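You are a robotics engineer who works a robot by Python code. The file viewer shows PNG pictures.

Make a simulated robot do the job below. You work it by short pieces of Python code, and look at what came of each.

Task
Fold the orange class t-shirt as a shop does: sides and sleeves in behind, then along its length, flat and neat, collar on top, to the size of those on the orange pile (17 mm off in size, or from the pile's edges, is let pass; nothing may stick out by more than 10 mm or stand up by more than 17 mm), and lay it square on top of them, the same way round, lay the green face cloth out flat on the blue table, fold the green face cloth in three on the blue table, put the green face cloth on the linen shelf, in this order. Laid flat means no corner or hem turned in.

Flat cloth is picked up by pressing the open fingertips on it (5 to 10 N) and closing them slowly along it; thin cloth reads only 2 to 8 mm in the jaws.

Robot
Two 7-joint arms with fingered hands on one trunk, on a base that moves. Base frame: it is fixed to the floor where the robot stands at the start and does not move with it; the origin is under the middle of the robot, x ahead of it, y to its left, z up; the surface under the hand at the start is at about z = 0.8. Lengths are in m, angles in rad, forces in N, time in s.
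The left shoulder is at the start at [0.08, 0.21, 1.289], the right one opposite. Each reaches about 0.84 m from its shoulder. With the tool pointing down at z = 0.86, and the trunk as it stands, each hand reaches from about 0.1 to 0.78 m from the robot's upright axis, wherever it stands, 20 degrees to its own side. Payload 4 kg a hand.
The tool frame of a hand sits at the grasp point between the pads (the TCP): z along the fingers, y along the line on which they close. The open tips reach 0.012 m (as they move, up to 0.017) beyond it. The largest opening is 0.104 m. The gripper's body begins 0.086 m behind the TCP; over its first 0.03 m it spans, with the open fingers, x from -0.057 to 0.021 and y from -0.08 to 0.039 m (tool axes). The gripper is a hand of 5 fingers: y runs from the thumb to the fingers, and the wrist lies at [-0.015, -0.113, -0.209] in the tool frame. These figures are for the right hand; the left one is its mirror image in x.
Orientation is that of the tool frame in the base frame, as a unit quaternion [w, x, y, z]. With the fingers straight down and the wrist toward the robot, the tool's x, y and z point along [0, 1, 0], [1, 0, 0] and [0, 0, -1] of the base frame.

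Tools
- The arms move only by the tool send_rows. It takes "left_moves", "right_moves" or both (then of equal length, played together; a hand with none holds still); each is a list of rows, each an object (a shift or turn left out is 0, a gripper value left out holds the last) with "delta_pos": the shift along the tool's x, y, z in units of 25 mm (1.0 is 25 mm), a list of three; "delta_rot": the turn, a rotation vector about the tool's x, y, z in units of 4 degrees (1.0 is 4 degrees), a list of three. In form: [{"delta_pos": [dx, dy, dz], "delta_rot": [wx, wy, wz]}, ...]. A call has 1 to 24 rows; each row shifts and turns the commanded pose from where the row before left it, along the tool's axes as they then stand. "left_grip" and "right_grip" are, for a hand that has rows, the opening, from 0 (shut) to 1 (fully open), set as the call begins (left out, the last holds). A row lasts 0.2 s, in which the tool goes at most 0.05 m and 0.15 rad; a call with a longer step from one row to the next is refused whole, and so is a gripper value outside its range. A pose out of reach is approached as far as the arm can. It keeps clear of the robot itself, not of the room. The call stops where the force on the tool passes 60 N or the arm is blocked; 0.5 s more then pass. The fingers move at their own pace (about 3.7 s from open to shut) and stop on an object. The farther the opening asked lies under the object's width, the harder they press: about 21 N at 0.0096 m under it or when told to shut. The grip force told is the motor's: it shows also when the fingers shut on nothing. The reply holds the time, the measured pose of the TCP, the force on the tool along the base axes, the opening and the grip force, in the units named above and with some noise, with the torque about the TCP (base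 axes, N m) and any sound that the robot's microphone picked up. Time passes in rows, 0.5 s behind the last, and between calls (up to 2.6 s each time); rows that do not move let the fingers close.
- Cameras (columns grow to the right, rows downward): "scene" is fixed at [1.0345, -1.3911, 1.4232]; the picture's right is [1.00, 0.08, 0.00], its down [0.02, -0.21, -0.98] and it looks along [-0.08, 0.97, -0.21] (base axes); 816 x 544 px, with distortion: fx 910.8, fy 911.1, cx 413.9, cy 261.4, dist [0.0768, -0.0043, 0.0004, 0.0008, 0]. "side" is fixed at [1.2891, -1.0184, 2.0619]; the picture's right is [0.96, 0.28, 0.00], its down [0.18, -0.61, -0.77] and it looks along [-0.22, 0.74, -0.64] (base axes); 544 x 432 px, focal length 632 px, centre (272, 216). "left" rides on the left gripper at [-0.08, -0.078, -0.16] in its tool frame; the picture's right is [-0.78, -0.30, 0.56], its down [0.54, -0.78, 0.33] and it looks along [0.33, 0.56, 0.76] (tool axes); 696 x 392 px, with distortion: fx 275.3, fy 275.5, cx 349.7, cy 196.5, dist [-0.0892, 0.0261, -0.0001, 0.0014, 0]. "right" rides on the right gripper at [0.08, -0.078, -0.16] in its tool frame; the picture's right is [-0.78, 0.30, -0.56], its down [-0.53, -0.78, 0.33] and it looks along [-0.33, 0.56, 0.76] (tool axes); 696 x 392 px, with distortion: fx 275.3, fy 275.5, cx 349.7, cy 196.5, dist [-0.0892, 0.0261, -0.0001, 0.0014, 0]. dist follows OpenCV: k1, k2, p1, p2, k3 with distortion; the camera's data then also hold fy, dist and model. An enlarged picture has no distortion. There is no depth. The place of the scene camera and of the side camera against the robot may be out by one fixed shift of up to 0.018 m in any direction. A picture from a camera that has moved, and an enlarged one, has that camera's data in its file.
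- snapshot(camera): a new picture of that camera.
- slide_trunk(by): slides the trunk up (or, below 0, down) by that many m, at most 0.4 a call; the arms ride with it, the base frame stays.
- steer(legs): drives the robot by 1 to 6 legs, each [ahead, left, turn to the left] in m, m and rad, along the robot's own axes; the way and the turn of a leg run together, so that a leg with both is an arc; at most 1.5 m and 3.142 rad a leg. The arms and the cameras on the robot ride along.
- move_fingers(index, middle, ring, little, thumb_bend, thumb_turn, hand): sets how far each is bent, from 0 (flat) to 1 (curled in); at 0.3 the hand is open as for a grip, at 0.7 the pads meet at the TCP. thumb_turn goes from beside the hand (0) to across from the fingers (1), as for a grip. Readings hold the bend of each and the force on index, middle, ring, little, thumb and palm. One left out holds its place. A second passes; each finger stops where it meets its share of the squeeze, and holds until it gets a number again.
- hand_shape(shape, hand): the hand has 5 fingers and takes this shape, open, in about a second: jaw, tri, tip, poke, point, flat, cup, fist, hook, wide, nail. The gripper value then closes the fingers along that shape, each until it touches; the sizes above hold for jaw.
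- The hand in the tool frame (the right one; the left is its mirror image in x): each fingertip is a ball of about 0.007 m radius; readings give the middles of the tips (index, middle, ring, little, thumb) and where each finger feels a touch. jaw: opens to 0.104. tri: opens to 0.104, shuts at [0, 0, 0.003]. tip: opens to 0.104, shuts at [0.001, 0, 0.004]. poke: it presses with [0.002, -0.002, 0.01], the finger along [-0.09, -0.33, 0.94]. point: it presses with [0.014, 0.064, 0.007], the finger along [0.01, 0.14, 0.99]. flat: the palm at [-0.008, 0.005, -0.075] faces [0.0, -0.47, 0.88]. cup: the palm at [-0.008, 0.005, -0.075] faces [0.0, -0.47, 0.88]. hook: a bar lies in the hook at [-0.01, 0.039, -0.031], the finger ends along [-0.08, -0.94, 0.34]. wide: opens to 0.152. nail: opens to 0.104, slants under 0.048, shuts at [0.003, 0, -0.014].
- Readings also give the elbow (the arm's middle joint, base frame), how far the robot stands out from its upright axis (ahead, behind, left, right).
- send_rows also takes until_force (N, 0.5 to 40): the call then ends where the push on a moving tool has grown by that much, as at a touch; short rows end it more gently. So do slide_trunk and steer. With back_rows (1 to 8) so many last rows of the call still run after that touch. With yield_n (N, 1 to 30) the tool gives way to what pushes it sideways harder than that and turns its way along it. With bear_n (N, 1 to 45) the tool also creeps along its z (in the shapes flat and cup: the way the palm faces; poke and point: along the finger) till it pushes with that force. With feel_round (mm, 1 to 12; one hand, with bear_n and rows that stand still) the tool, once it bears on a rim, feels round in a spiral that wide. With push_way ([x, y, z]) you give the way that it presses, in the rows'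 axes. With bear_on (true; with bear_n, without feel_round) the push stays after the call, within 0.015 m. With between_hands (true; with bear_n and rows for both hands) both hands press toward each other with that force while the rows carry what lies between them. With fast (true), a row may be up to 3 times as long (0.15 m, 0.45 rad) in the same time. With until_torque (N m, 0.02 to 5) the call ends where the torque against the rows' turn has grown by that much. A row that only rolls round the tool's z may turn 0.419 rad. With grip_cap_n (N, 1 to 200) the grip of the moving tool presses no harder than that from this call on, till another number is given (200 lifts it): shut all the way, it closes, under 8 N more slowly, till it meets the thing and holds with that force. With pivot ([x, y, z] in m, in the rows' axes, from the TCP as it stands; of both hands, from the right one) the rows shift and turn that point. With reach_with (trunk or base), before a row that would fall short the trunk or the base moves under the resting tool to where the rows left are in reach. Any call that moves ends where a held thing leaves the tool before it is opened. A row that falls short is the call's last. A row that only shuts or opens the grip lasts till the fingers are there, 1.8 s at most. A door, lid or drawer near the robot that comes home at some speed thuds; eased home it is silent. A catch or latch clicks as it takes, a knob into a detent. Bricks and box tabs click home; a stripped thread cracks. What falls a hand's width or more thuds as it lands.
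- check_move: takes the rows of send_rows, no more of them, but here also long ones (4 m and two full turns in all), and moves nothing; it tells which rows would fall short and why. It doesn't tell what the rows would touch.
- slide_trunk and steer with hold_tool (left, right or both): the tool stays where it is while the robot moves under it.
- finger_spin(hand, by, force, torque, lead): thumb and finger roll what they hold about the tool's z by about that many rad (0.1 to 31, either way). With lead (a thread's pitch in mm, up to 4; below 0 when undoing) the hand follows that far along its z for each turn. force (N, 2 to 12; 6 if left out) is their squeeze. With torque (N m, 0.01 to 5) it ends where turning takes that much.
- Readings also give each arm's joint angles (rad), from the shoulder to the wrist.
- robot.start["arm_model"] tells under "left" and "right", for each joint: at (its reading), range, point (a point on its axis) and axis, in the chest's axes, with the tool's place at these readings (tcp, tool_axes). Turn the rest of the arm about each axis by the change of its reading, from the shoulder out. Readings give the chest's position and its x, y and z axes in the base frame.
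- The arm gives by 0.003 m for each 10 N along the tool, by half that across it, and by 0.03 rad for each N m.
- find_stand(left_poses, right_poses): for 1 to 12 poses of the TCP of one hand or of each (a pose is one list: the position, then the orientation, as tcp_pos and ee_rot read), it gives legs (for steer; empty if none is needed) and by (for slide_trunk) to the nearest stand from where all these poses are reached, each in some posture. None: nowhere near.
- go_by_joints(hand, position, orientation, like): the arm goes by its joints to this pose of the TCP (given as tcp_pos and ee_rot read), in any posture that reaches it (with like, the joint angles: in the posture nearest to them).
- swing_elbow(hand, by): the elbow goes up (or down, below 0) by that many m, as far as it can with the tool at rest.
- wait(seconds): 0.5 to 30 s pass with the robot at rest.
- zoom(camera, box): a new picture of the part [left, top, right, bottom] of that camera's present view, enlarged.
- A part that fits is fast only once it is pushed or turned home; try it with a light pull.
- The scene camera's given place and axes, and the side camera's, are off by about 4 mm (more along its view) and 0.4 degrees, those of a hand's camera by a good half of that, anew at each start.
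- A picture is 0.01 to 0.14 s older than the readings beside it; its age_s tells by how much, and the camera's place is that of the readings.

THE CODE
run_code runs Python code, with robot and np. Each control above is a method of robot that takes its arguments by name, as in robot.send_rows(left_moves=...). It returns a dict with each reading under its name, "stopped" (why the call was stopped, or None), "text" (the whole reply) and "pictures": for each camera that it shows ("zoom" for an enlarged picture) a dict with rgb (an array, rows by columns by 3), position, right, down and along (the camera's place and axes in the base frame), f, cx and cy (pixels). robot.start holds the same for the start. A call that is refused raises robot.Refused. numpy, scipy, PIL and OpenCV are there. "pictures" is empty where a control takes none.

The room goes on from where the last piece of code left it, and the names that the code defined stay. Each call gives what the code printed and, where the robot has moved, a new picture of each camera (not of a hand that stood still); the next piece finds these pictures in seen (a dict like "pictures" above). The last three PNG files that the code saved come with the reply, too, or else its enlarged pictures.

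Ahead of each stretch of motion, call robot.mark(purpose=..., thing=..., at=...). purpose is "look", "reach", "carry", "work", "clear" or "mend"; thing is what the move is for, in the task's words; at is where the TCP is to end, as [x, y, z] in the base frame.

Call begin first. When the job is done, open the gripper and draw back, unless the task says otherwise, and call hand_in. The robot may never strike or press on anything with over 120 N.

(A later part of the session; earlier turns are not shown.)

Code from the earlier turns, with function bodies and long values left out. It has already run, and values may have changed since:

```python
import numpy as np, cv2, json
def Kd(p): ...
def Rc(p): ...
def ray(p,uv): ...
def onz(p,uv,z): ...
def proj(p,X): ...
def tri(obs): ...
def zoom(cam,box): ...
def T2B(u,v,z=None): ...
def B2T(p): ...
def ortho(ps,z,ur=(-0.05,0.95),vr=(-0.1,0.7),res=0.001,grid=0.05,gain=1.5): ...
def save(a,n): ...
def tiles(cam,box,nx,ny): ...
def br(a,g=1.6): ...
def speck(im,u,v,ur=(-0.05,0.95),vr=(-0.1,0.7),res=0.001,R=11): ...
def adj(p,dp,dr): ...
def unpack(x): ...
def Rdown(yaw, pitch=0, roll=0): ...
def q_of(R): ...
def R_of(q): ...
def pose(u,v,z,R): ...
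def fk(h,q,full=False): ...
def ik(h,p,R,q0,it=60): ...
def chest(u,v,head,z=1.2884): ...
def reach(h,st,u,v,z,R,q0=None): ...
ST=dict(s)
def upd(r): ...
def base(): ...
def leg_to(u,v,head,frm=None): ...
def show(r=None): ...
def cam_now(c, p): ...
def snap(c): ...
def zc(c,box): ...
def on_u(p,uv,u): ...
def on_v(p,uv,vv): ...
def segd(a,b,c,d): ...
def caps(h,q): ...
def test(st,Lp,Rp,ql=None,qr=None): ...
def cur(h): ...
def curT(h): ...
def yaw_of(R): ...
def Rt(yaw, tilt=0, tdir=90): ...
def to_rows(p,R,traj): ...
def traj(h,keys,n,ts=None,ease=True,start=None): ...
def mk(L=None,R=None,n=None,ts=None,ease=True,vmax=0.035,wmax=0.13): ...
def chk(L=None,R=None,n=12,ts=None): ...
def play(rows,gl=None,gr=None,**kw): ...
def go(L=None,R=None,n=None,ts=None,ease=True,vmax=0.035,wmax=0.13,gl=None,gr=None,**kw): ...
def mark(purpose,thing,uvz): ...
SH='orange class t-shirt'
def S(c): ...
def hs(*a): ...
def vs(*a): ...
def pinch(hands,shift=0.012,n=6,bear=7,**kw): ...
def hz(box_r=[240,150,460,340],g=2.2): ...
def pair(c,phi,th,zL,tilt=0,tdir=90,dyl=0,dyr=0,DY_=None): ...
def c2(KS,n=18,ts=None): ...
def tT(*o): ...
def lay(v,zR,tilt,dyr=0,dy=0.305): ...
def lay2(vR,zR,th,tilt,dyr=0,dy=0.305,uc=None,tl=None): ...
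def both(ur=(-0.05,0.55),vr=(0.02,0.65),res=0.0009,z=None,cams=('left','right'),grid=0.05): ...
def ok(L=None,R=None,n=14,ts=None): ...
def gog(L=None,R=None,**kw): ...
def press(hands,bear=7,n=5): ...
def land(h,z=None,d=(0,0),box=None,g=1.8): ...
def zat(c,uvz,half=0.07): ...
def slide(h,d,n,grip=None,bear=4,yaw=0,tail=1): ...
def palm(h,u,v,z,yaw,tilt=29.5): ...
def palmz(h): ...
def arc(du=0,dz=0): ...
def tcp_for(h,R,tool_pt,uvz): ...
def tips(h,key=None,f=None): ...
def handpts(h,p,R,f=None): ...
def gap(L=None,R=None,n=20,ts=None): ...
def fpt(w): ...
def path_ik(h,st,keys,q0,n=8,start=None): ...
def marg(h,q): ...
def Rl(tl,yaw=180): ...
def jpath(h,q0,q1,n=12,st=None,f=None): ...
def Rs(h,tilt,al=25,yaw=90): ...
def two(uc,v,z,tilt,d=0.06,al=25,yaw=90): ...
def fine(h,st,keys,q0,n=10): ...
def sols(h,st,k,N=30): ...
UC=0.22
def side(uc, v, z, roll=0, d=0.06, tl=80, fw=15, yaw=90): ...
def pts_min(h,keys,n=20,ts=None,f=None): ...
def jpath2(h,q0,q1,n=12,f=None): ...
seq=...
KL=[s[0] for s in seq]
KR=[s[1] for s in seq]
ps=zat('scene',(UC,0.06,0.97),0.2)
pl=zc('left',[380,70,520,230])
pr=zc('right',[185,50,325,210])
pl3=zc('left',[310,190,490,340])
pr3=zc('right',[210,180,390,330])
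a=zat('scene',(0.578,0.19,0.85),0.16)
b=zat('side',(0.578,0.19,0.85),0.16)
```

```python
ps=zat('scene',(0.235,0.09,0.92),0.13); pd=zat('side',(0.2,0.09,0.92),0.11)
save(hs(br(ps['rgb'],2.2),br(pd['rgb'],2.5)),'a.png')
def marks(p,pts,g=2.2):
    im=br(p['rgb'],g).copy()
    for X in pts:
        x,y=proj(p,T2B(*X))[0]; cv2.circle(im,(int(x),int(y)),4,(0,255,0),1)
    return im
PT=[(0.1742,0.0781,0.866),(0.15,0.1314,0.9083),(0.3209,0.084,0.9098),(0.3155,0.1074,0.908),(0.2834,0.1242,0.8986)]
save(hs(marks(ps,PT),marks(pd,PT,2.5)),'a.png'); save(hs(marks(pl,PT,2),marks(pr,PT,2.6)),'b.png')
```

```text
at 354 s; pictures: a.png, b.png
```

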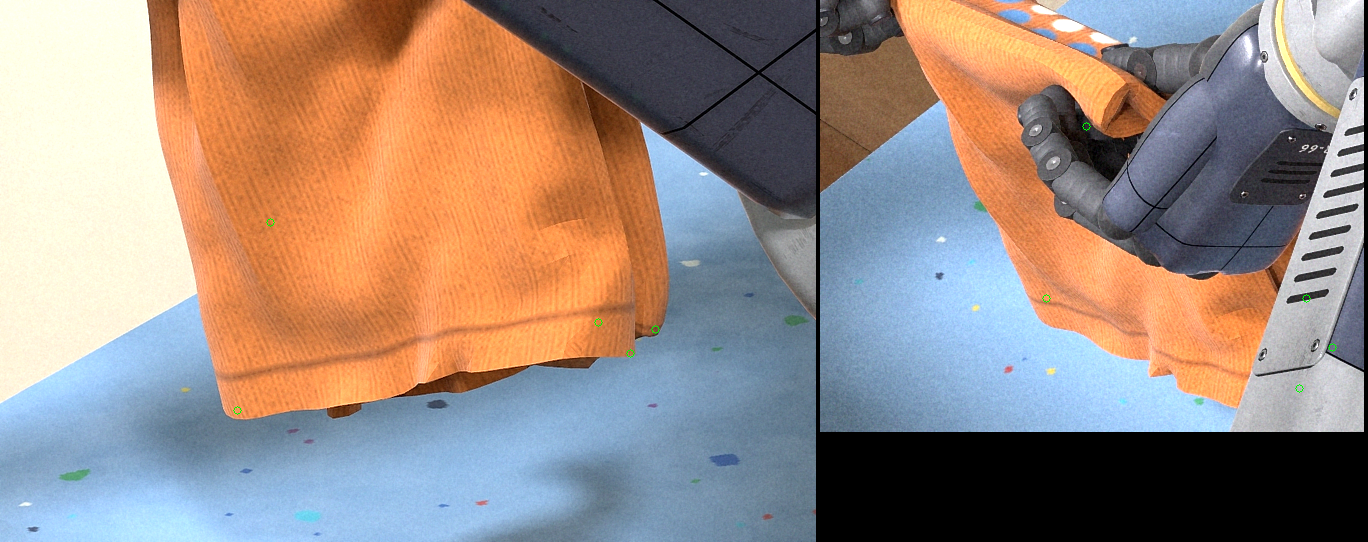

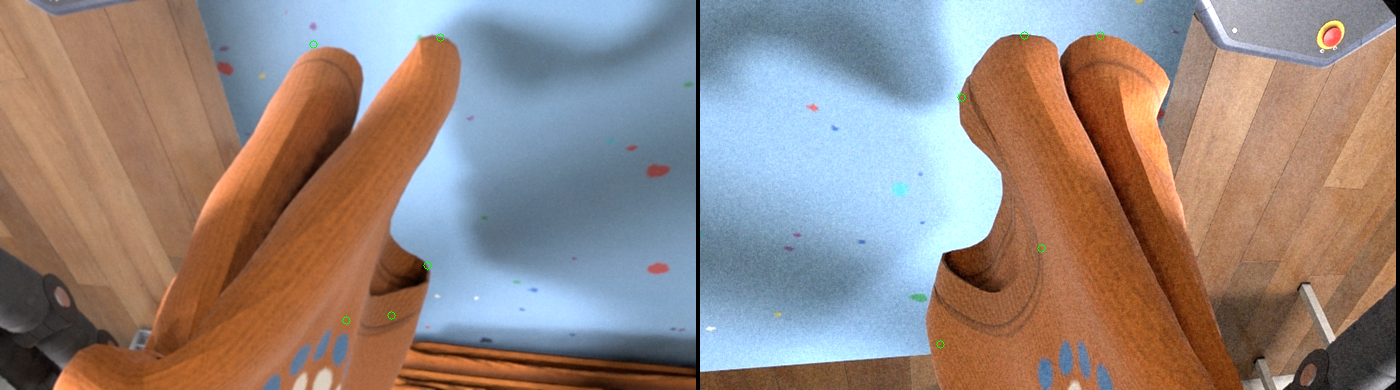

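```python
print('hemL',tT((ps,(230,418)),(pd,(222,325))),tT((ps,(230,418)),(pd,(222,325)),(pl,(325,48))))
for u in(0.17,0.18,0.19,0.2,0.21): 
    X=on_u(pr,(243,256),u); print('tipL',np.round(X,3),np.round(np.linalg.norm(X-[0.2834,0.1242,0.8986]),3),np.round(np.linalg.norm(X-[0.2328,0.0957,1.0335]),3),np.round(proj(ps,T2B(*X))[0]),np.round(proj(pl,T2B(*X))[0]))
for u in(0.15,0.16,0.17,0.18,0.19):
    X=on_u(pl,(440,37),u); print('shL',np.round(X,3),np.round(np.linalg.norm(X-[0.3155,0.1074,0.908]),3),np.round(np.linalg.norm(X-[0.2328,0.0957,1.0335]),3),np.round(proj(ps,T2B(*X))[0]),np.round(proj(pr,T2B(*X))[0]))
print('hem mid',tT((ps,(420,384)),(pd,(333,376))))
# dots of the print
for a,b in [((452,54),(251,47)),((358,152),(262,218)),((321,189),(293,257))]: print(tT((pl3,a),(pr3,b)))
```

```text
hemL (array([0.1835, 0.0651, 0.8695]), [2.1, 2.1]) (array([0.177 , 0.0755, 0.8619]), [4.5, 5.7, 6.3])
tipL [0.17  0.126 0.868] 0.118 0.18 [315. 352.] [437.  21.]
tipL [0.18  0.127 0.877] 0.106 0.168 [340. 329.] [437.  58.]
tipL [0.19  0.128 0.887] 0.094 0.156 [366. 305.] [438.  95.]
tipL [0.2   0.129 0.896] 0.084 0.145 [392. 282.] [438. 130.]
tipL [0.21  0.13  0.906] 0.074 0.134 [418. 258.] [439. 166.]
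shL [0.15  0.131 0.908] 0.167 0.154 [271. 223.] [240. 344.]
shL [0.16  0.13  0.893] 0.158 0.162 [294. 271.] [240. 308.]
shL [0.17  0.128 0.878] 0.15 0.17 [318. 319.] [240. 272.]
shL [0.18  0.127 0.864] 0.144 0.181 [341. 367.] [240. 236.]
shL [0.19  0.125 0.849] 0.14 0.192 [365. 416.] [240. 200.]
hem mid (array([0.2603, 0.06  , 0.8975]), [1.3, 1.3])
(array([0.2324, 0.0976, 0.9818]), [0.0, 0.0])
(array([0.1988, 0.0925, 1.0364]), [8.7, 8.7])
(array([0.1937, 0.0854, 1.0516]), [8.1, 8.1])
at 354 s; pictures: none, as the robot has not moved
```

```python
pd=zat('side',(0.22,0.05,1.06),0.11); pl4=zc('left',[310,190,440,340]); pr4=zc('right',[260,200,400,330])
save(hs(br(pd['rgb'],2.5),br(pl4['rgb'],2.0)),'a.png'); save(br(pr4['rgb'],2.6),'b.png'); print(tips('left'),tips('right'))
```

```text
[[0.1661 0.0581 1.0457]
 [0.1706 0.0446 1.0564]
 [0.1722 0.0358 1.0705]
 [0.1638 0.0209 1.081 ]
 [0.1682 0.0651 1.063 ]] [[0.273  0.0644 1.0501]
 [0.2685 0.0526 1.0573]
 [0.2678 0.0387 1.0738]
 [0.2768 0.0261 1.0869]
 [0.2691 0.0696 1.0684]]
at 354 s; pictures: a.png, b.png
```

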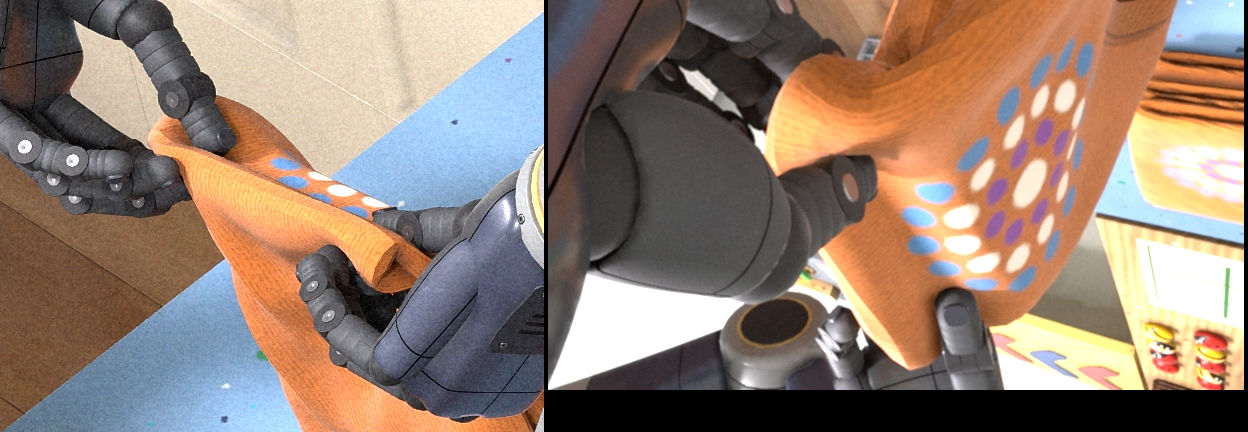

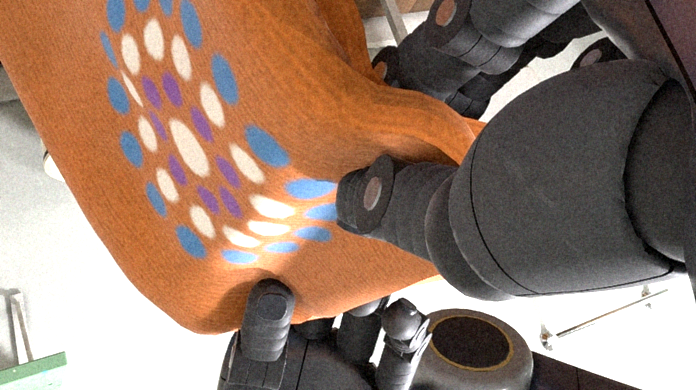

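```python
print('R nose',tT((pd,(392,243)),(pl4,(365,367))))
print('L nose',tT((pd,(152,135)),(pl4,(222,130))))
print('L nose2',tT((pd,(165,120)),(pl4,(235,150))))
print('L side bulge',tT((pd,(220,98)),(pr4,(190,330))))
# blue dots near the thumbs
print(tT((pd,(287,164)),(pl4,(387,194))),tT((pd,(294,183)),(pl4,(371,217))))
```

```text
R nose (array([0.296 , 0.0507, 1.0939]), [0.9, 0.9])
L nose (array([0.1482, 0.0492, 1.0668]), [0.0, 0.0])
L nose2 (array([0.1493, 0.0555, 1.0711]), [0.6, 0.6])
L side bulge (array([0.147 , 0.0857, 1.0603]), [0.7, 0.7])
(array([0.1973, 0.0776, 1.0568]), [0.6, 0.6]) (array([0.2113, 0.0694, 1.0606]), [0.5, 0.5])
at 354 s; pictures: none, as the robot has not moved
```

```python
def pair(uc,v,z,roll,off=(0,0.024),d=0.054,tl=80,yaw=90):
    l,r_=side(uc,v,z,roll,d,tl,15,yaw); return (l[0],l[1]+off[0],l[2]+off[1],l[3]),r_
L,R_=pair(0.221,0.061,1.055,35,(-0.004,0.024))
r=gog([L],[R_],vmax=0.012)
stB=(0.567,-0.25,90)
r=upd(robot.steer(legs=[leg_to(*stB)])); show(r)
pl=zc('left',[370,60,530,260]); pr=zc('right',[175,45,335,245])
save(hs(br(pl['rgb'],2.0),br(pr['rgb'],2.6)),'a.png')
pl3=zc('left',[310,190,490,340]); pr3=zc('right',[210,180,390,330])
save(hs(br(pl3['rgb'],2.0),br(pr3['rgb'],2.6)),'b.png')
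```

```text
left uvz [0.1669 0.0572 1.0789] F [-0.9, 1.4, -1.2] w 0.0059 grip 20.9 ff [0.1, 0.0, 0.1, 0.0, 0.0, 0.0]
right uvz [0.2753 0.0613 1.0555] F [-0.2, 3.6, 0.7] w 0.0 grip 20.7 ff [0.0, 0.0, 0.1, 0.0, 0.0, 0.0]
t 355.0 base [ 0.218 -0.426 89.986] chest z 1.2909
left uvz [0.5173 0.2308 1.0793] F [-1.0, 1.0, 1.0] w 0.0059 grip 21.1 ff [0.1, 0.0, 0.0, 0.1, 0.0, 0.0]
right uvz [0.6248 0.2345 1.0558] F [-0.3, 4.3, -0.3] w 0.0 grip 20.6 ff [0.0, 0.1, 0.0, 0.0, 0.1, 0.0]
t 357.7 base [ 0.567 -0.249 89.872] chest z 1.2909
at 358 s; pictures: scene, right, left, side, a.png, b.png
```

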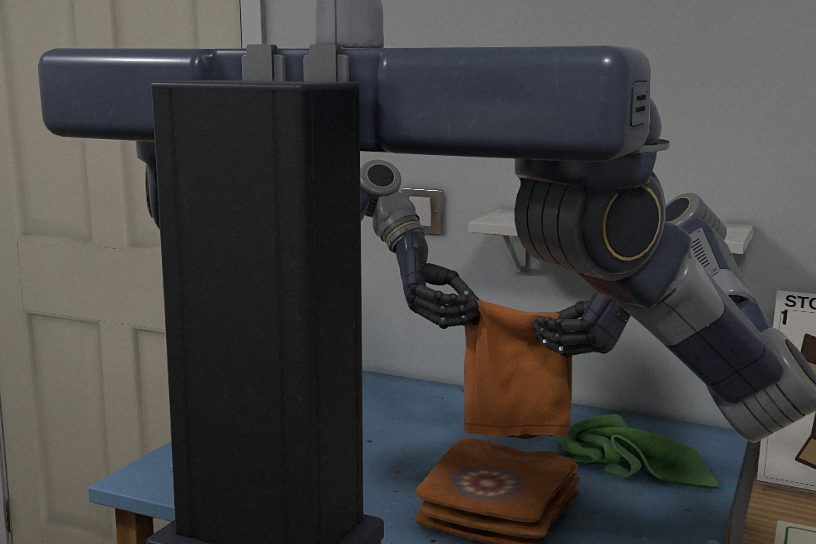

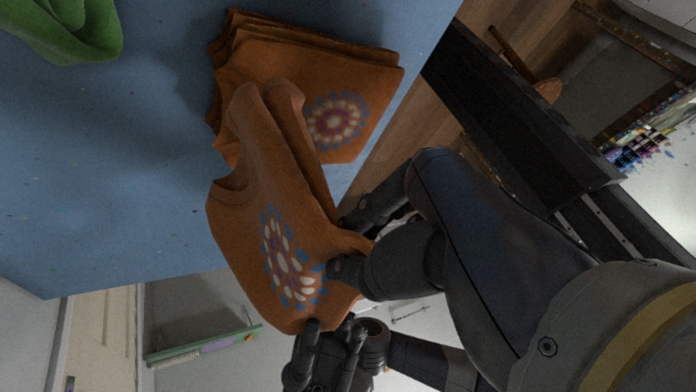

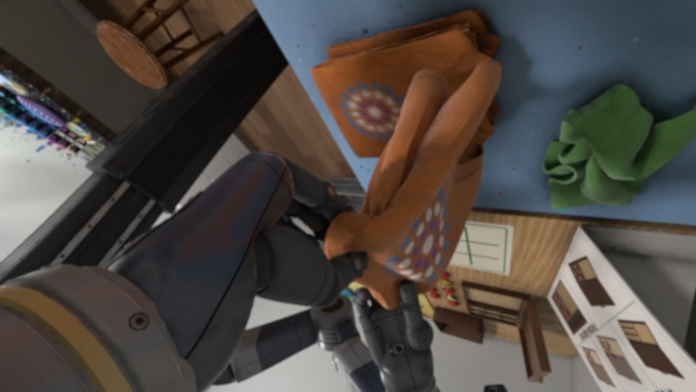

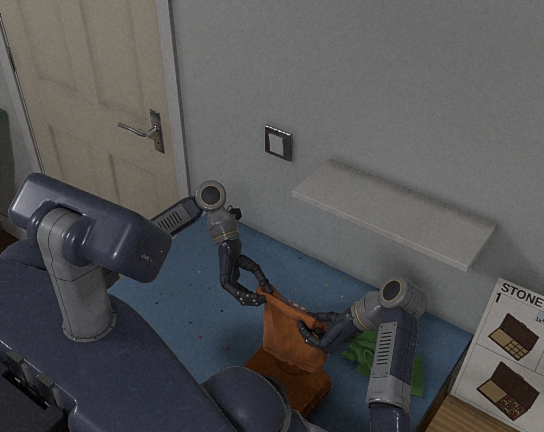

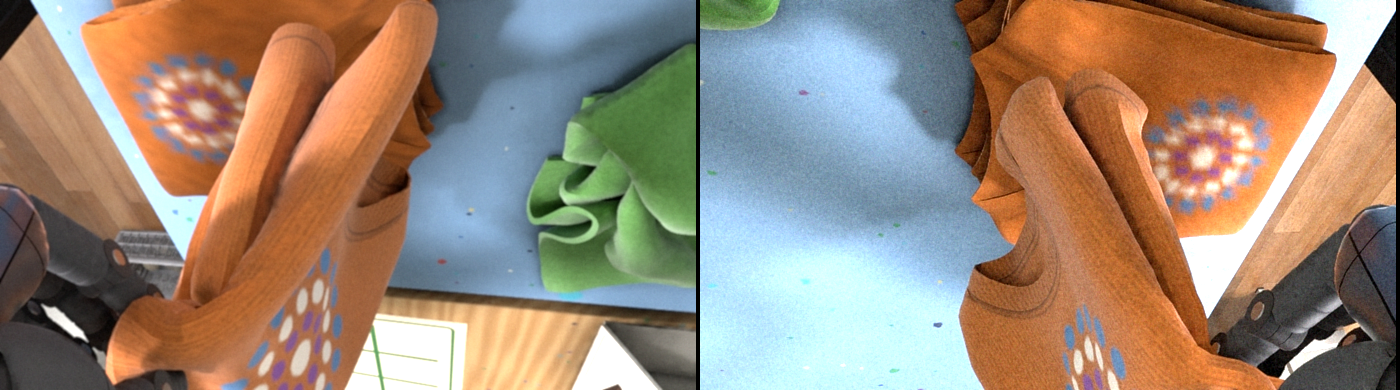

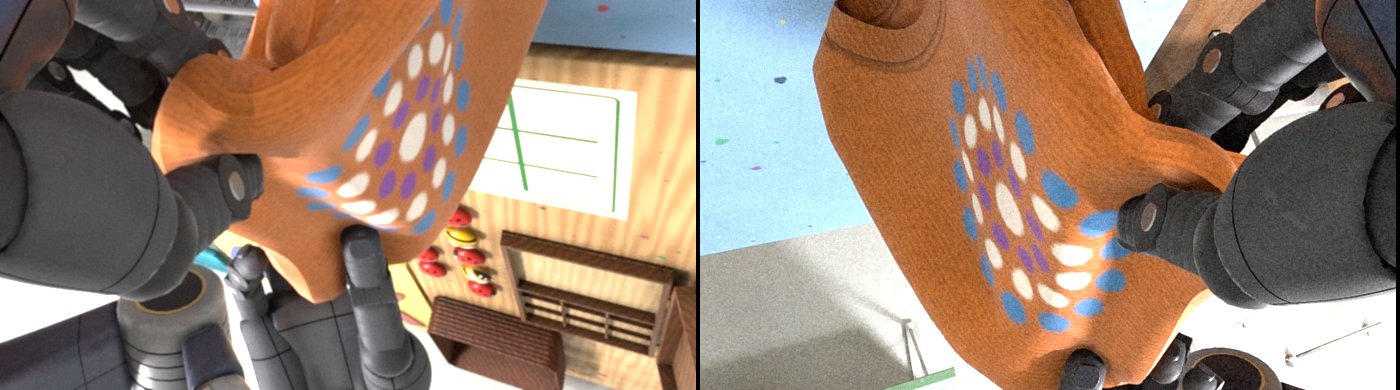

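```python
ps=zat('scene',(0.575,0.24,0.96),0.17); pd=zat('side',(0.575,0.24,0.96),0.17)
print('print',tT((pl3,(414,137)),(pr3,(309,210))))
print('R tip',tT((pl,(409,172)),(pr,(300,148))))
print('pile print',tT((pl,(203,112)),(pr,(502,158))))
print('pile L near corner',tT((pl,(82,27)),(pr,(538,233))),'R near',tT((pl,(168,194)),(pr,(635,58))))
print('pile R tip',tT((pl,(430,147)),(pr,(272,60))))
print('green',B2T(onz(pl,(528,215),0.82)),B2T(onz(pl,(570,125),0.83)))
save(hs(br(ps['rgb'],2.2),br(pd['rgb'],2.5)),'a.png')
```

```text
print (array([0.5797, 0.2657, 1.0399]), [0.7, 0.7])
R tip (array([0.604 , 0.2925, 0.8976]), [0.9, 0.9])
pile print (array([0.5762, 0.1536, 0.8602]), [0.2, 0.2])
pile L near corner (array([0.4967, 0.0879, 0.8604]), [0.5, 0.5]) R near (array([0.6644, 0.0879, 0.8596]), [1.3, 1.3])
pile R tip (array([0.6232, 0.3004, 0.8559]), [0.3, 0.3])
green [0.7304 0.3647 0.82  ] [0.6335 0.3748 0.83  ]
at 359 s; pictures: a.png
```

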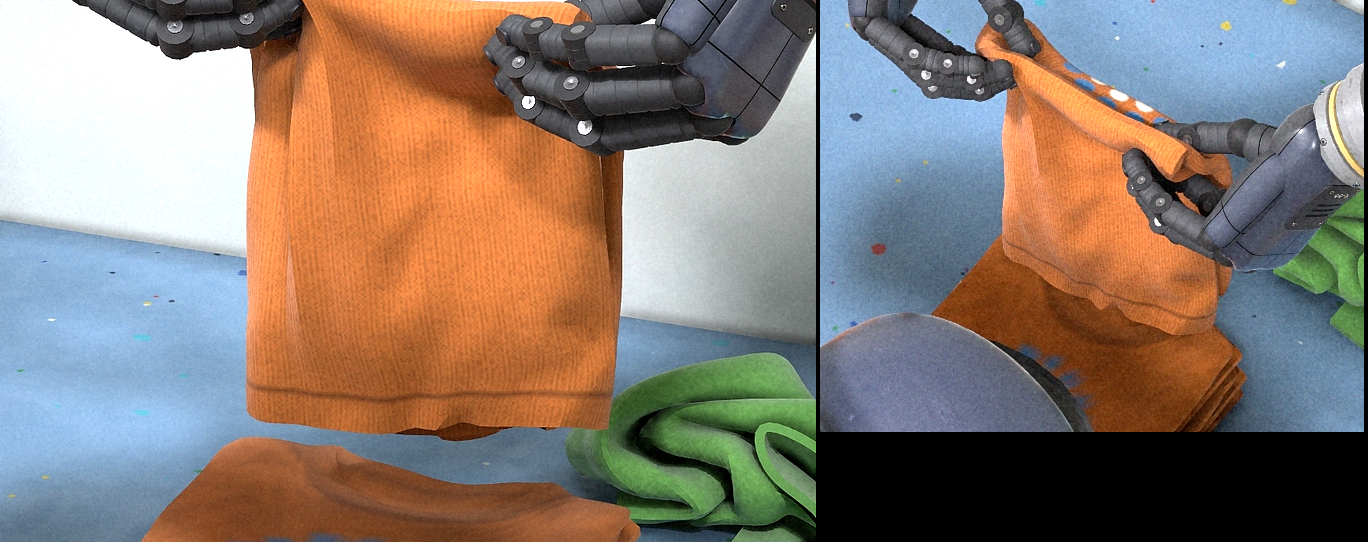

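```python
print('hemL',tT((ps,(252,415)),(pd,(186,255)),(pl,(305,25))),'hemR',tT((ps,(607,428)),(pd,(392,333)),(pr,(398,70))))
for u in(0.47,0.48,0.49): print('shL',np.round(on_u(pl,(418,2),u),3))
for u in(0.64,0.65): print('shR',np.round(on_u(pr,(340,78),u),3))
for u in(0.50,0.51): print('tipL',np.round(on_u(pr,(274,266),u),3))
print('nose R',tT((pd,(368,150)),(pl3,(315,302))),'nose L',tT((pd,(157,45)),(pl3,(156,130))))
```

```text
hemL (array([0.5074, 0.2397, 0.8814]), [4.0, 5.5, 4.9]) hemR (array([0.6574, 0.2521, 0.9003]), [1.1, 3.0, 2.2])
shL [0.47  0.305 0.947]
shL [0.48  0.303 0.93 ]
shL [0.49  0.301 0.912]
shR [0.64  0.275 0.889]
shR [0.65  0.279 0.905]
tipL [0.5   0.301 0.889]
tipL [0.51  0.302 0.897]
nose R (array([0.6496, 0.2228, 1.0896]), [0.2, 0.2]) nose L (array([0.5009, 0.2201, 1.0865]), [1.3, 1.3])
at 359 s; pictures: none, as the robot has not moved
```

```python
def offv(a): a=np.radians(a); return (-0.024*np.cos(a),0.024*np.sin(a))
seq=[pair(0.572,0.288,1.035,37,offv(82)),pair(0.572,0.288,1.008,37,offv(80)),pair(0.572,0.253,0.995,35,offv(70)),pair(0.573,0.207,0.977,30,offv(55),tl=76),
     pair(0.574,0.163,0.948,22,offv(38),tl=72),pair(0.575,0.134,0.92,15,offv(24),tl=68),pair(0.576,0.119,0.905,10,offv(14),tl=65)]
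KL=[s[0] for s in seq]; KR=[s[1] for s in seq]; ts=[0.17,0.29,0.43,0.59,0.76,0.9,1]
for h,K in(('left',KL),('right',KR)):
    Q,e,m,dq,el=fine(h,base(),[(*curT(h),cur(h)[1])]+K,np.array(ST[h+'_joint angles']),4); print(h,round(e,4),round(m,2),np.round(el[:,2].min(),2))
    P=np.array([[B2T(x) for x in handpts(h,p,R)] for p,R in traj(h,K,20,ts)]); print('max v',P[...,1].max(),'min z',P[...,2].min())
print(gap(KL,KR,ts=ts).min())
mark('carry',SH,KR[-1][:3])
r=gog(KL,KR,ts=ts,vmax=0.013)
pl=zc('left',[300,100,696,392]); pr=zc('right',[0,60,400,350]); ps=zat('scene',(0.578,0.19,0.87),0.17); pd=zat('side',(0.578,0.19,0.87),0.17)
save(hs(br(ps['rgb'],2.2),br(pd['rgb'],2.5)),'a.png'); save(hs(br(pl['rgb'],1.9),br(pr['rgb'],2.4)),'b.png')
```

```text
left 0.0002 0.23 1.02
max v 0.3795034487077745 min z 0.8977683130657946
right 0.0002 0.21 1.01
max v 0.38289268869531007 min z 0.8967084067720236
0.095
left uvz [0.5236 0.0964 0.9119] F [0.3, 2.7, 0.9] w 0.0058 grip 21.0 ff [0.0, 0.0, 0.0, 0.0, 0.0, 0.0]
right uvz [0.6315 0.12   0.9042] F [-0.3, 3.2, -0.8] w 0.0 grip 20.9 ff [0.0, 0.0, 0.0, 0.1, 0.0, 0.0]
t 367.7 base [ 0.567 -0.249 89.872] chest z 1.2911
at 368 s; pictures: scene, right, left, side, a.png, b.png
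```

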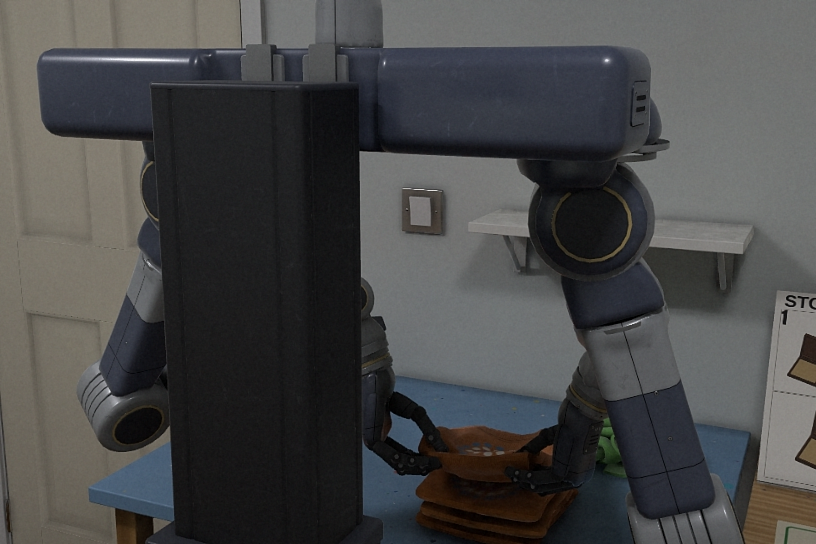

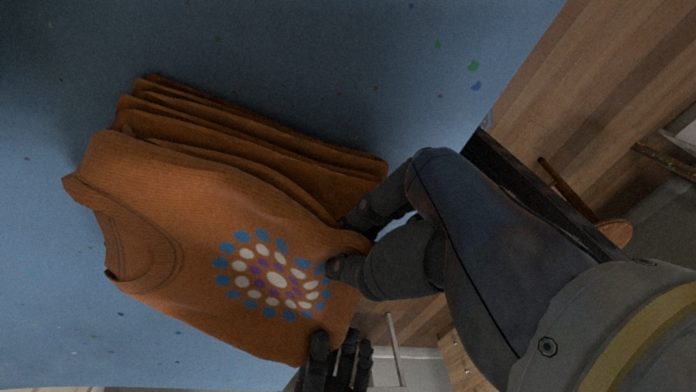

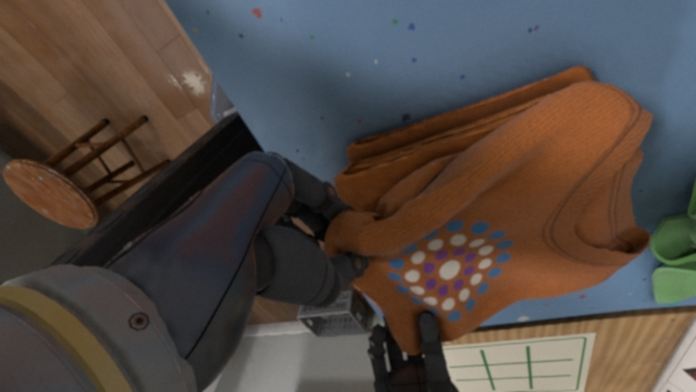

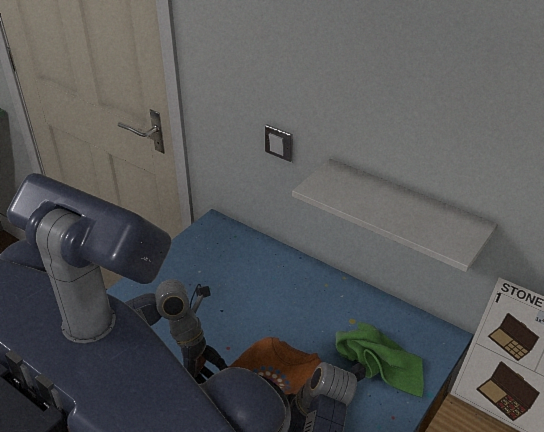

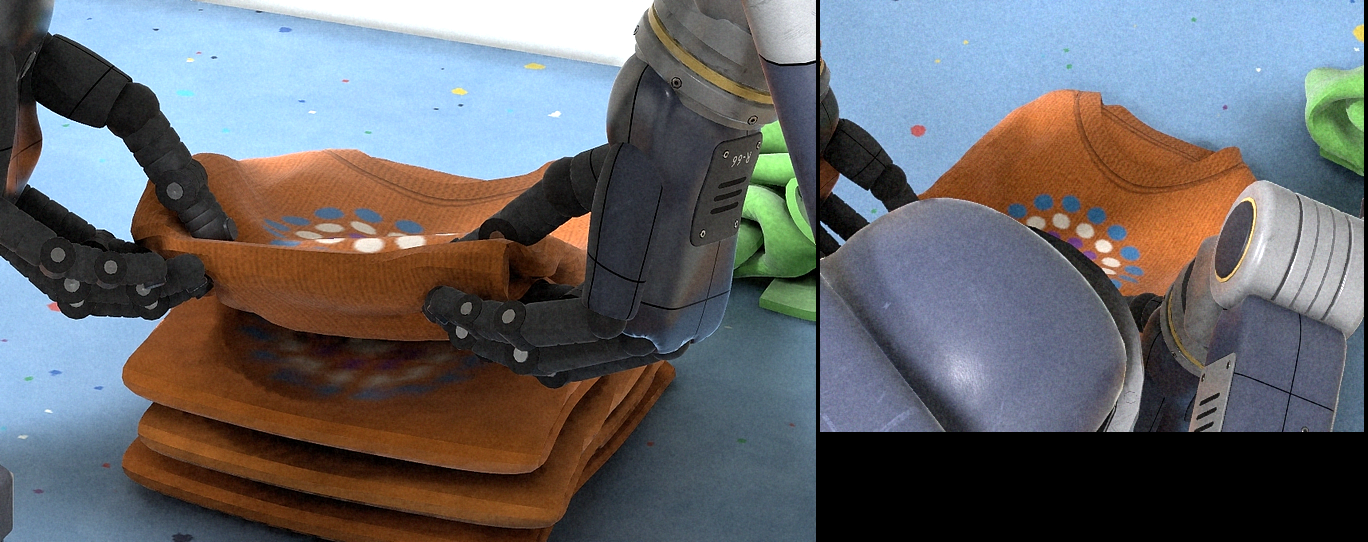

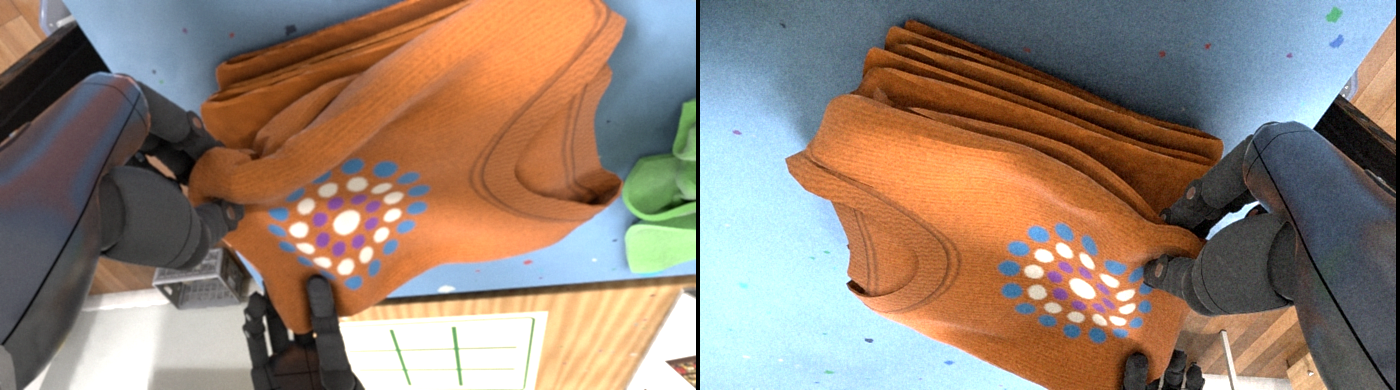

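```python
PL=snap('left'); PR=snap('right')
print('R tip',tT((pl,(620,180)),(pr,(86,160))))
print('L tip',tT((pl,(626,19)),(pr,(148,285))),tT((pd,(281,93)),(pr,(148,285))))
print('print',tT((pl,(346,223)),(pr,(382,289))))
print('nose R',tT((pl,(300,335)),(ps,(505,240))),'nose L',tT((pl,(190,185)),(ps,(133,235))))
PILE=np.array([(0.492,0.082),(0.666,0.082),(0.666,0.283),(0.635,0.287),(0.623,0.30),(0.575,0.286),(0.524,0.298),(0.51,0.287),(0.483,0.28),(0.492,0.082)])
def over(z,cams=('left','right'),ur=(0.44,0.72),vr=(0.04,0.35),res=0.00045):
    out=[]
    for c in cams:
        im=both(ur=ur,vr=vr,res=res,z=z,cams=(c,),grid=0.02).copy()
        cv2.polylines(im,[np.c_[(PILE[:,0]-ur[0])/res,(vr[1]-PILE[:,1])/res].astype(np.int32)],False,(0,255,0),1); out.append(im)
    return hs(*out)
save(over(0.875),'a.png')
```

```text
R tip (array([0.6112, 0.3016, 0.8774]), [0.8, 0.8])
L tip (array([0.5087, 0.2893, 0.8722]), [0.1, 0.1]) (array([0.5122, 0.2879, 0.8744]), [0.0, 0.0])
print (array([0.5799, 0.1534, 0.9017]), [1.3, 1.3])
nose R (array([0.6471, 0.1016, 0.9352]), [1.6, 1.6]) nose L (array([0.5039, 0.0824, 0.9177]), [3.4, 3.4])
at 372 s; pictures: a.png
```

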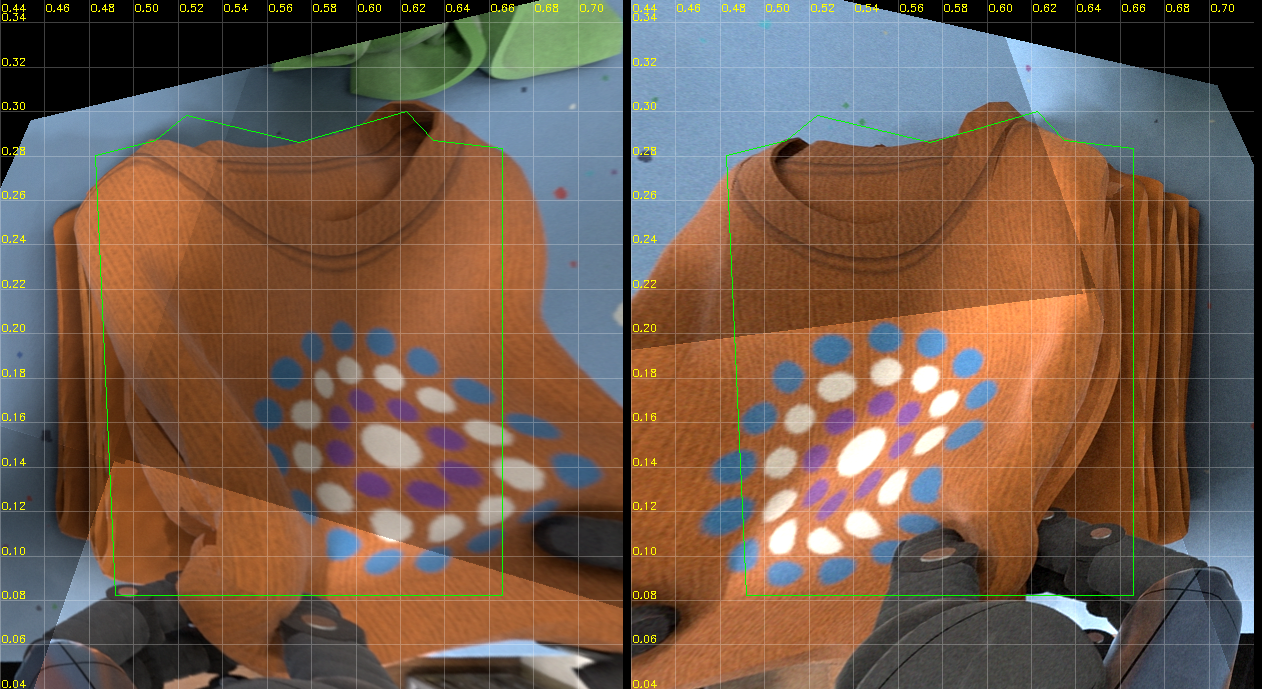

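```python
def offv(a,m=0.012): a=np.radians(a); return (-m*np.cos(a),m*np.sin(a))
up=[pair(0.577,0.16,0.965,22,offv(40,0.02),tl=72),pair(0.577,0.225,1.025,33,offv(70,0.015),tl=78),pair(0.576,0.275,1.05,37,offv(85))]
dn=[pair(0.576,0.292,1.036,37,offv(82)),pair(0.576,0.29,1.012,37,offv(80)),pair(0.576,0.255,0.998,35,offv(70)),pair(0.577,0.208,0.98,30,offv(55),tl=76),
     pair(0.577,0.163,0.95,22,offv(38),tl=72),pair(0.578,0.134,0.921,15,offv(24),tl=68),pair(0.579,0.119,0.903,8,offv(12),tl=65)]
seq=up+dn; KL=[s[0] for s in seq]; KR=[s[1] for s in seq]
P=np.array([curT('right')]+[k[:3] for k in KR]); d=np.linalg.norm(np.diff(P,axis=0),axis=1)+0.015; d[:3]*=0.7; ts=list(np.cumsum(d)/d.sum())
print(gap(KL,KR,ts=ts).min())
mark('mend',SH,KR[-1][:3])
rows=mk(KL,KR,ts=ts,vmax=0.018); print(len(rows['left_moves']))
if ok(KL,KR,n=24,ts=ts): r=play(rows); show(r)
pl=zc('left',[300,60,696,392]); pr=zc('right',[0,60,400,350]); ps=zat('scene',(0.578,0.19,0.87),0.17); pd=zat('side',(0.578,0.19,0.87),0.17)
save(hs(br(ps['rgb'],2.2),br(pd['rgb'],2.5)),'a.png'); save(hs(br(pl['rgb'],1.9),br(pr['rgb'],2.4)),'b.png'); save(over(0.875),'c.png')
```

```text
0.094
49
left uvz [0.5249 0.1072 0.9039] F [-0.2, 1.5, 0.0] w 0.0056 grip 20.8 ff [0.1, 0.0, 0.0, 0.0, 0.0, 0.1]
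right uvz [0.6335 0.1189 0.9032] F [0.1, 2.6, 1.3] w 0.0 grip 20.9 ff [0.1, 0.1, 0.0, 0.0, 0.0, 0.0]
t 384.8 base [ 0.567 -0.249 89.872] chest z 1.2914
at 385 s; pictures: scene, right, left, side, a.png, b.png, c.png
```

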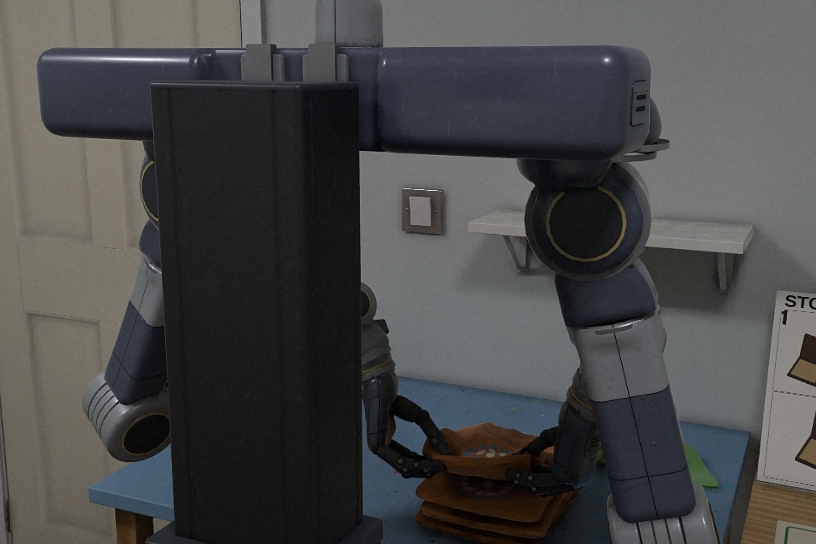

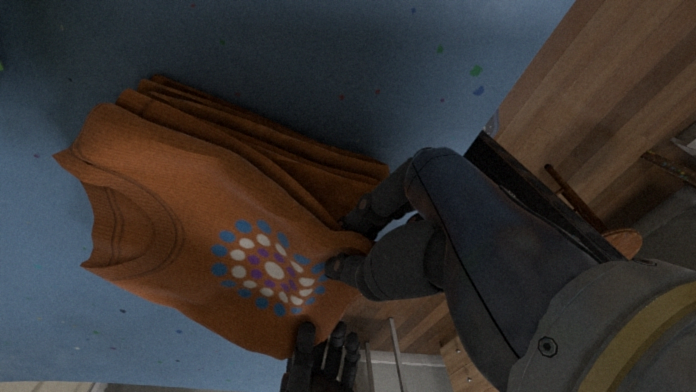

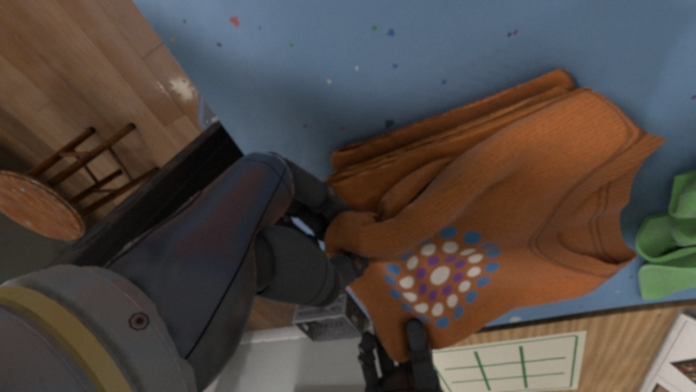

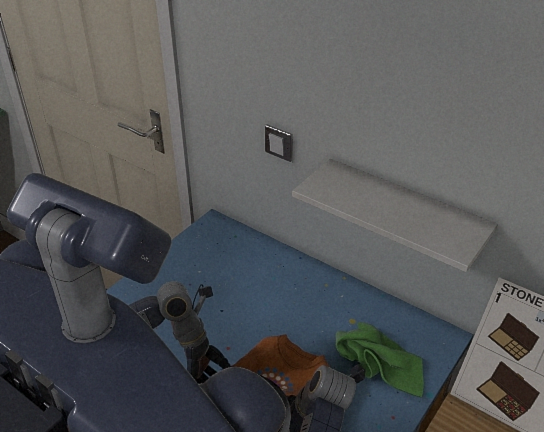

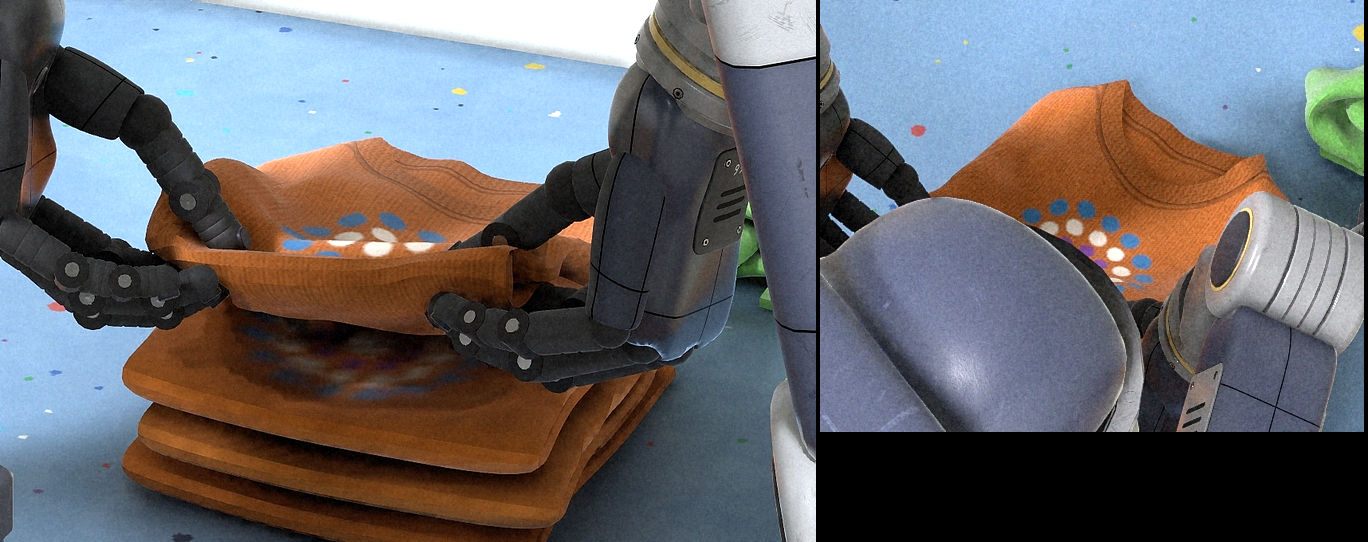

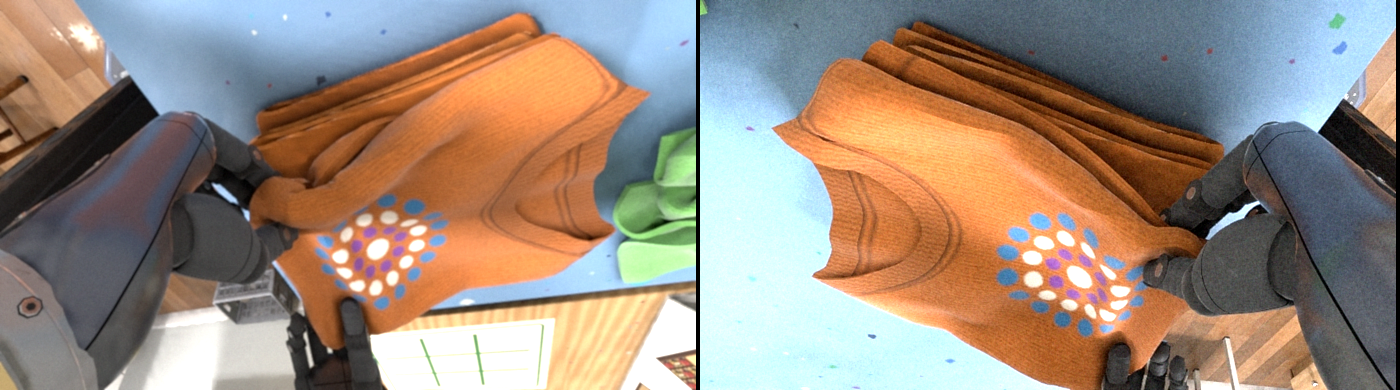

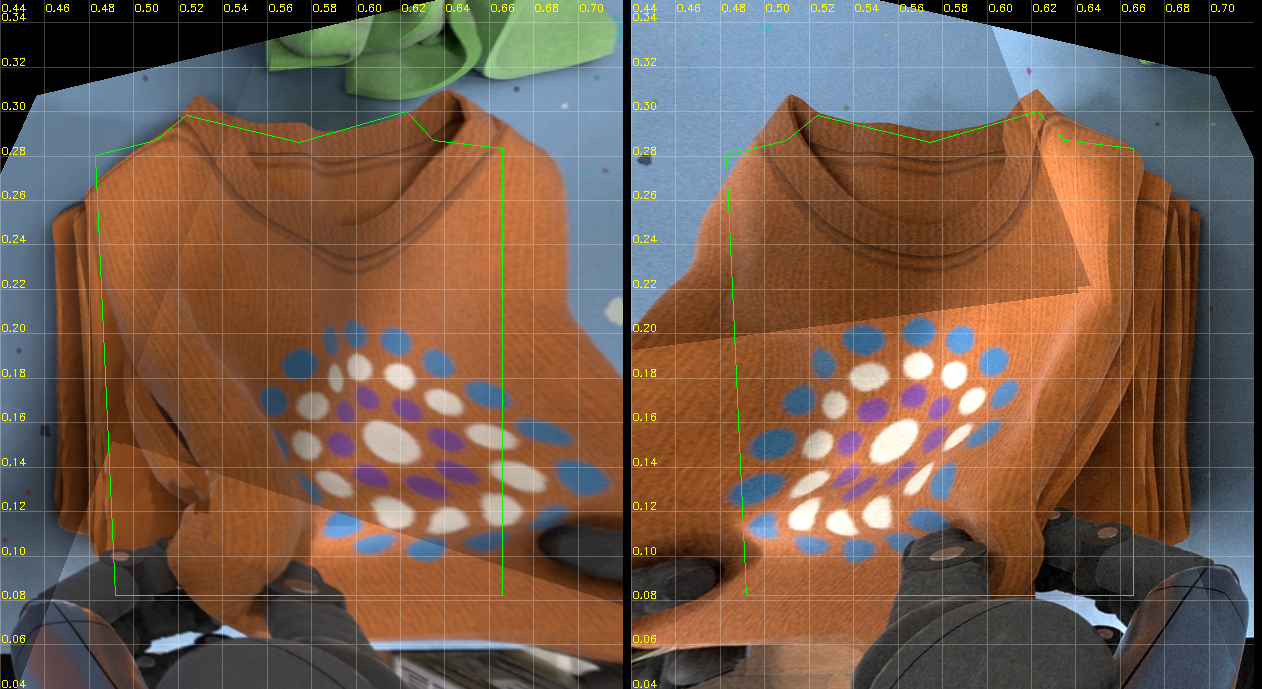

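```python
print('R tip',tT((pl,(615,230)),(pr,(73,129))))
print('L tip',tT((pl,(649,93)),(pr,(112,275))))
print('print',tT((pl,(378,250)),(pr,(379,277))))
print('nose R',tT((pl,(331,348)),(ps,(511,246))),'nose L',tT((pl,(251,215)),(ps,(147,245))))
print(tips('left'),tips('right'))
```

```text
R tip (array([0.6293, 0.3032, 0.883 ]), [0.2, 0.2])
L tip (array([0.5234, 0.302 , 0.8815]), [0.3, 0.3])
print (array([0.5863, 0.1556, 0.8971]), [1.2, 1.2])
nose R (array([0.6497, 0.0975, 0.9332]), [0.2, 0.2]) nose L (array([0.5068, 0.0916, 0.9109]), [4.4, 4.4])
[[0.5221 0.1108 0.891 ]
 [0.5269 0.0939 0.8943]
 [0.5301 0.0802 0.9032]
 [0.5221 0.0627 0.9091]
 [0.5274 0.1115 0.9086]] [[0.6327 0.1248 0.8951]
 [0.627  0.1108 0.8958]
 [0.6264 0.0915 0.9051]
 [0.6342 0.0751 0.9142]
 [0.6244 0.1229 0.9114]]
at 385 s; pictures: none, as the robot has not moved
```

```python
L,R_=pair(0.5775,0.115,0.900,0,(-0.014,0.0),tl=62)
r=go([L],[R_],n=4); show(r)
mark('clear',SH,(0.72,0.115,0.93))
w=0.03; K={}
for h in('left','right'):
    p,R=cur(h); K[h]=[(*B2T(p-R[:,1]*w/2),R)]
rows=mk(K['left'],K['right'],n=6,ease=False)
r=play(rows,gl=w/0.104,gr=w/0.104); show(r); print(tips('left'),tips('right'))
pl=zc('left',[300,60,696,392]); pr=zc('right',[0,60,400,350]); ps=zat('scene',(0.578,0.17,0.87),0.17)
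save(br(ps['rgb'],2.2),'a.png'); save(hs(br(pl['rgb'],1.9),br(pr['rgb'],2.4)),'b.png')
```

```text
left uvz [0.5232 0.1007 0.8998] F [-0.7, 1.1, 1.4] w 0.0056 grip 20.9 ff [0.0, 0.0, 0.1, 0.0, 0.0, 0.1]
right uvz [0.6311 0.1149 0.9001] F [-0.2, 2.3, 0.0] w 0.0 grip 20.8 ff [0.0, 0.1, 0.1, 0.0, 0.0, 0.0]
t 386.2 base [ 0.567 -0.249 89.872] chest z 1.2917
left uvz [0.5296 0.1031 0.9134] F [-2.4, 1.9, 1.4] w 0.0302 grip 0.1 ff [0.1, 0.1, 0.0, 0.0, 0.1, 0.0]
right uvz [0.6242 0.1167 0.9135] F [2.3, 1.8, -1.0] w 0.0301 grip 0.0 ff [0.0, 0.0, 0.0, 0.0, 0.0, 0.0]
t 387.8 base [ 0.567 -0.249 89.872] chest z 1.2917
[[0.5209 0.107  0.8916]
 [0.5258 0.0908 0.8922]
 [0.5268 0.0745 0.8945]
 [0.5189 0.0561 0.898 ]
 [0.5427 0.1074 0.9321]] [[0.6319 0.1203 0.8909]
 [0.6277 0.1044 0.8913]
 [0.6261 0.087  0.8941]
 [0.6354 0.0689 0.8969]
 [0.6107 0.1201 0.9326]]
at 388 s; pictures: scene, right, left, side, a.png, b.png
```

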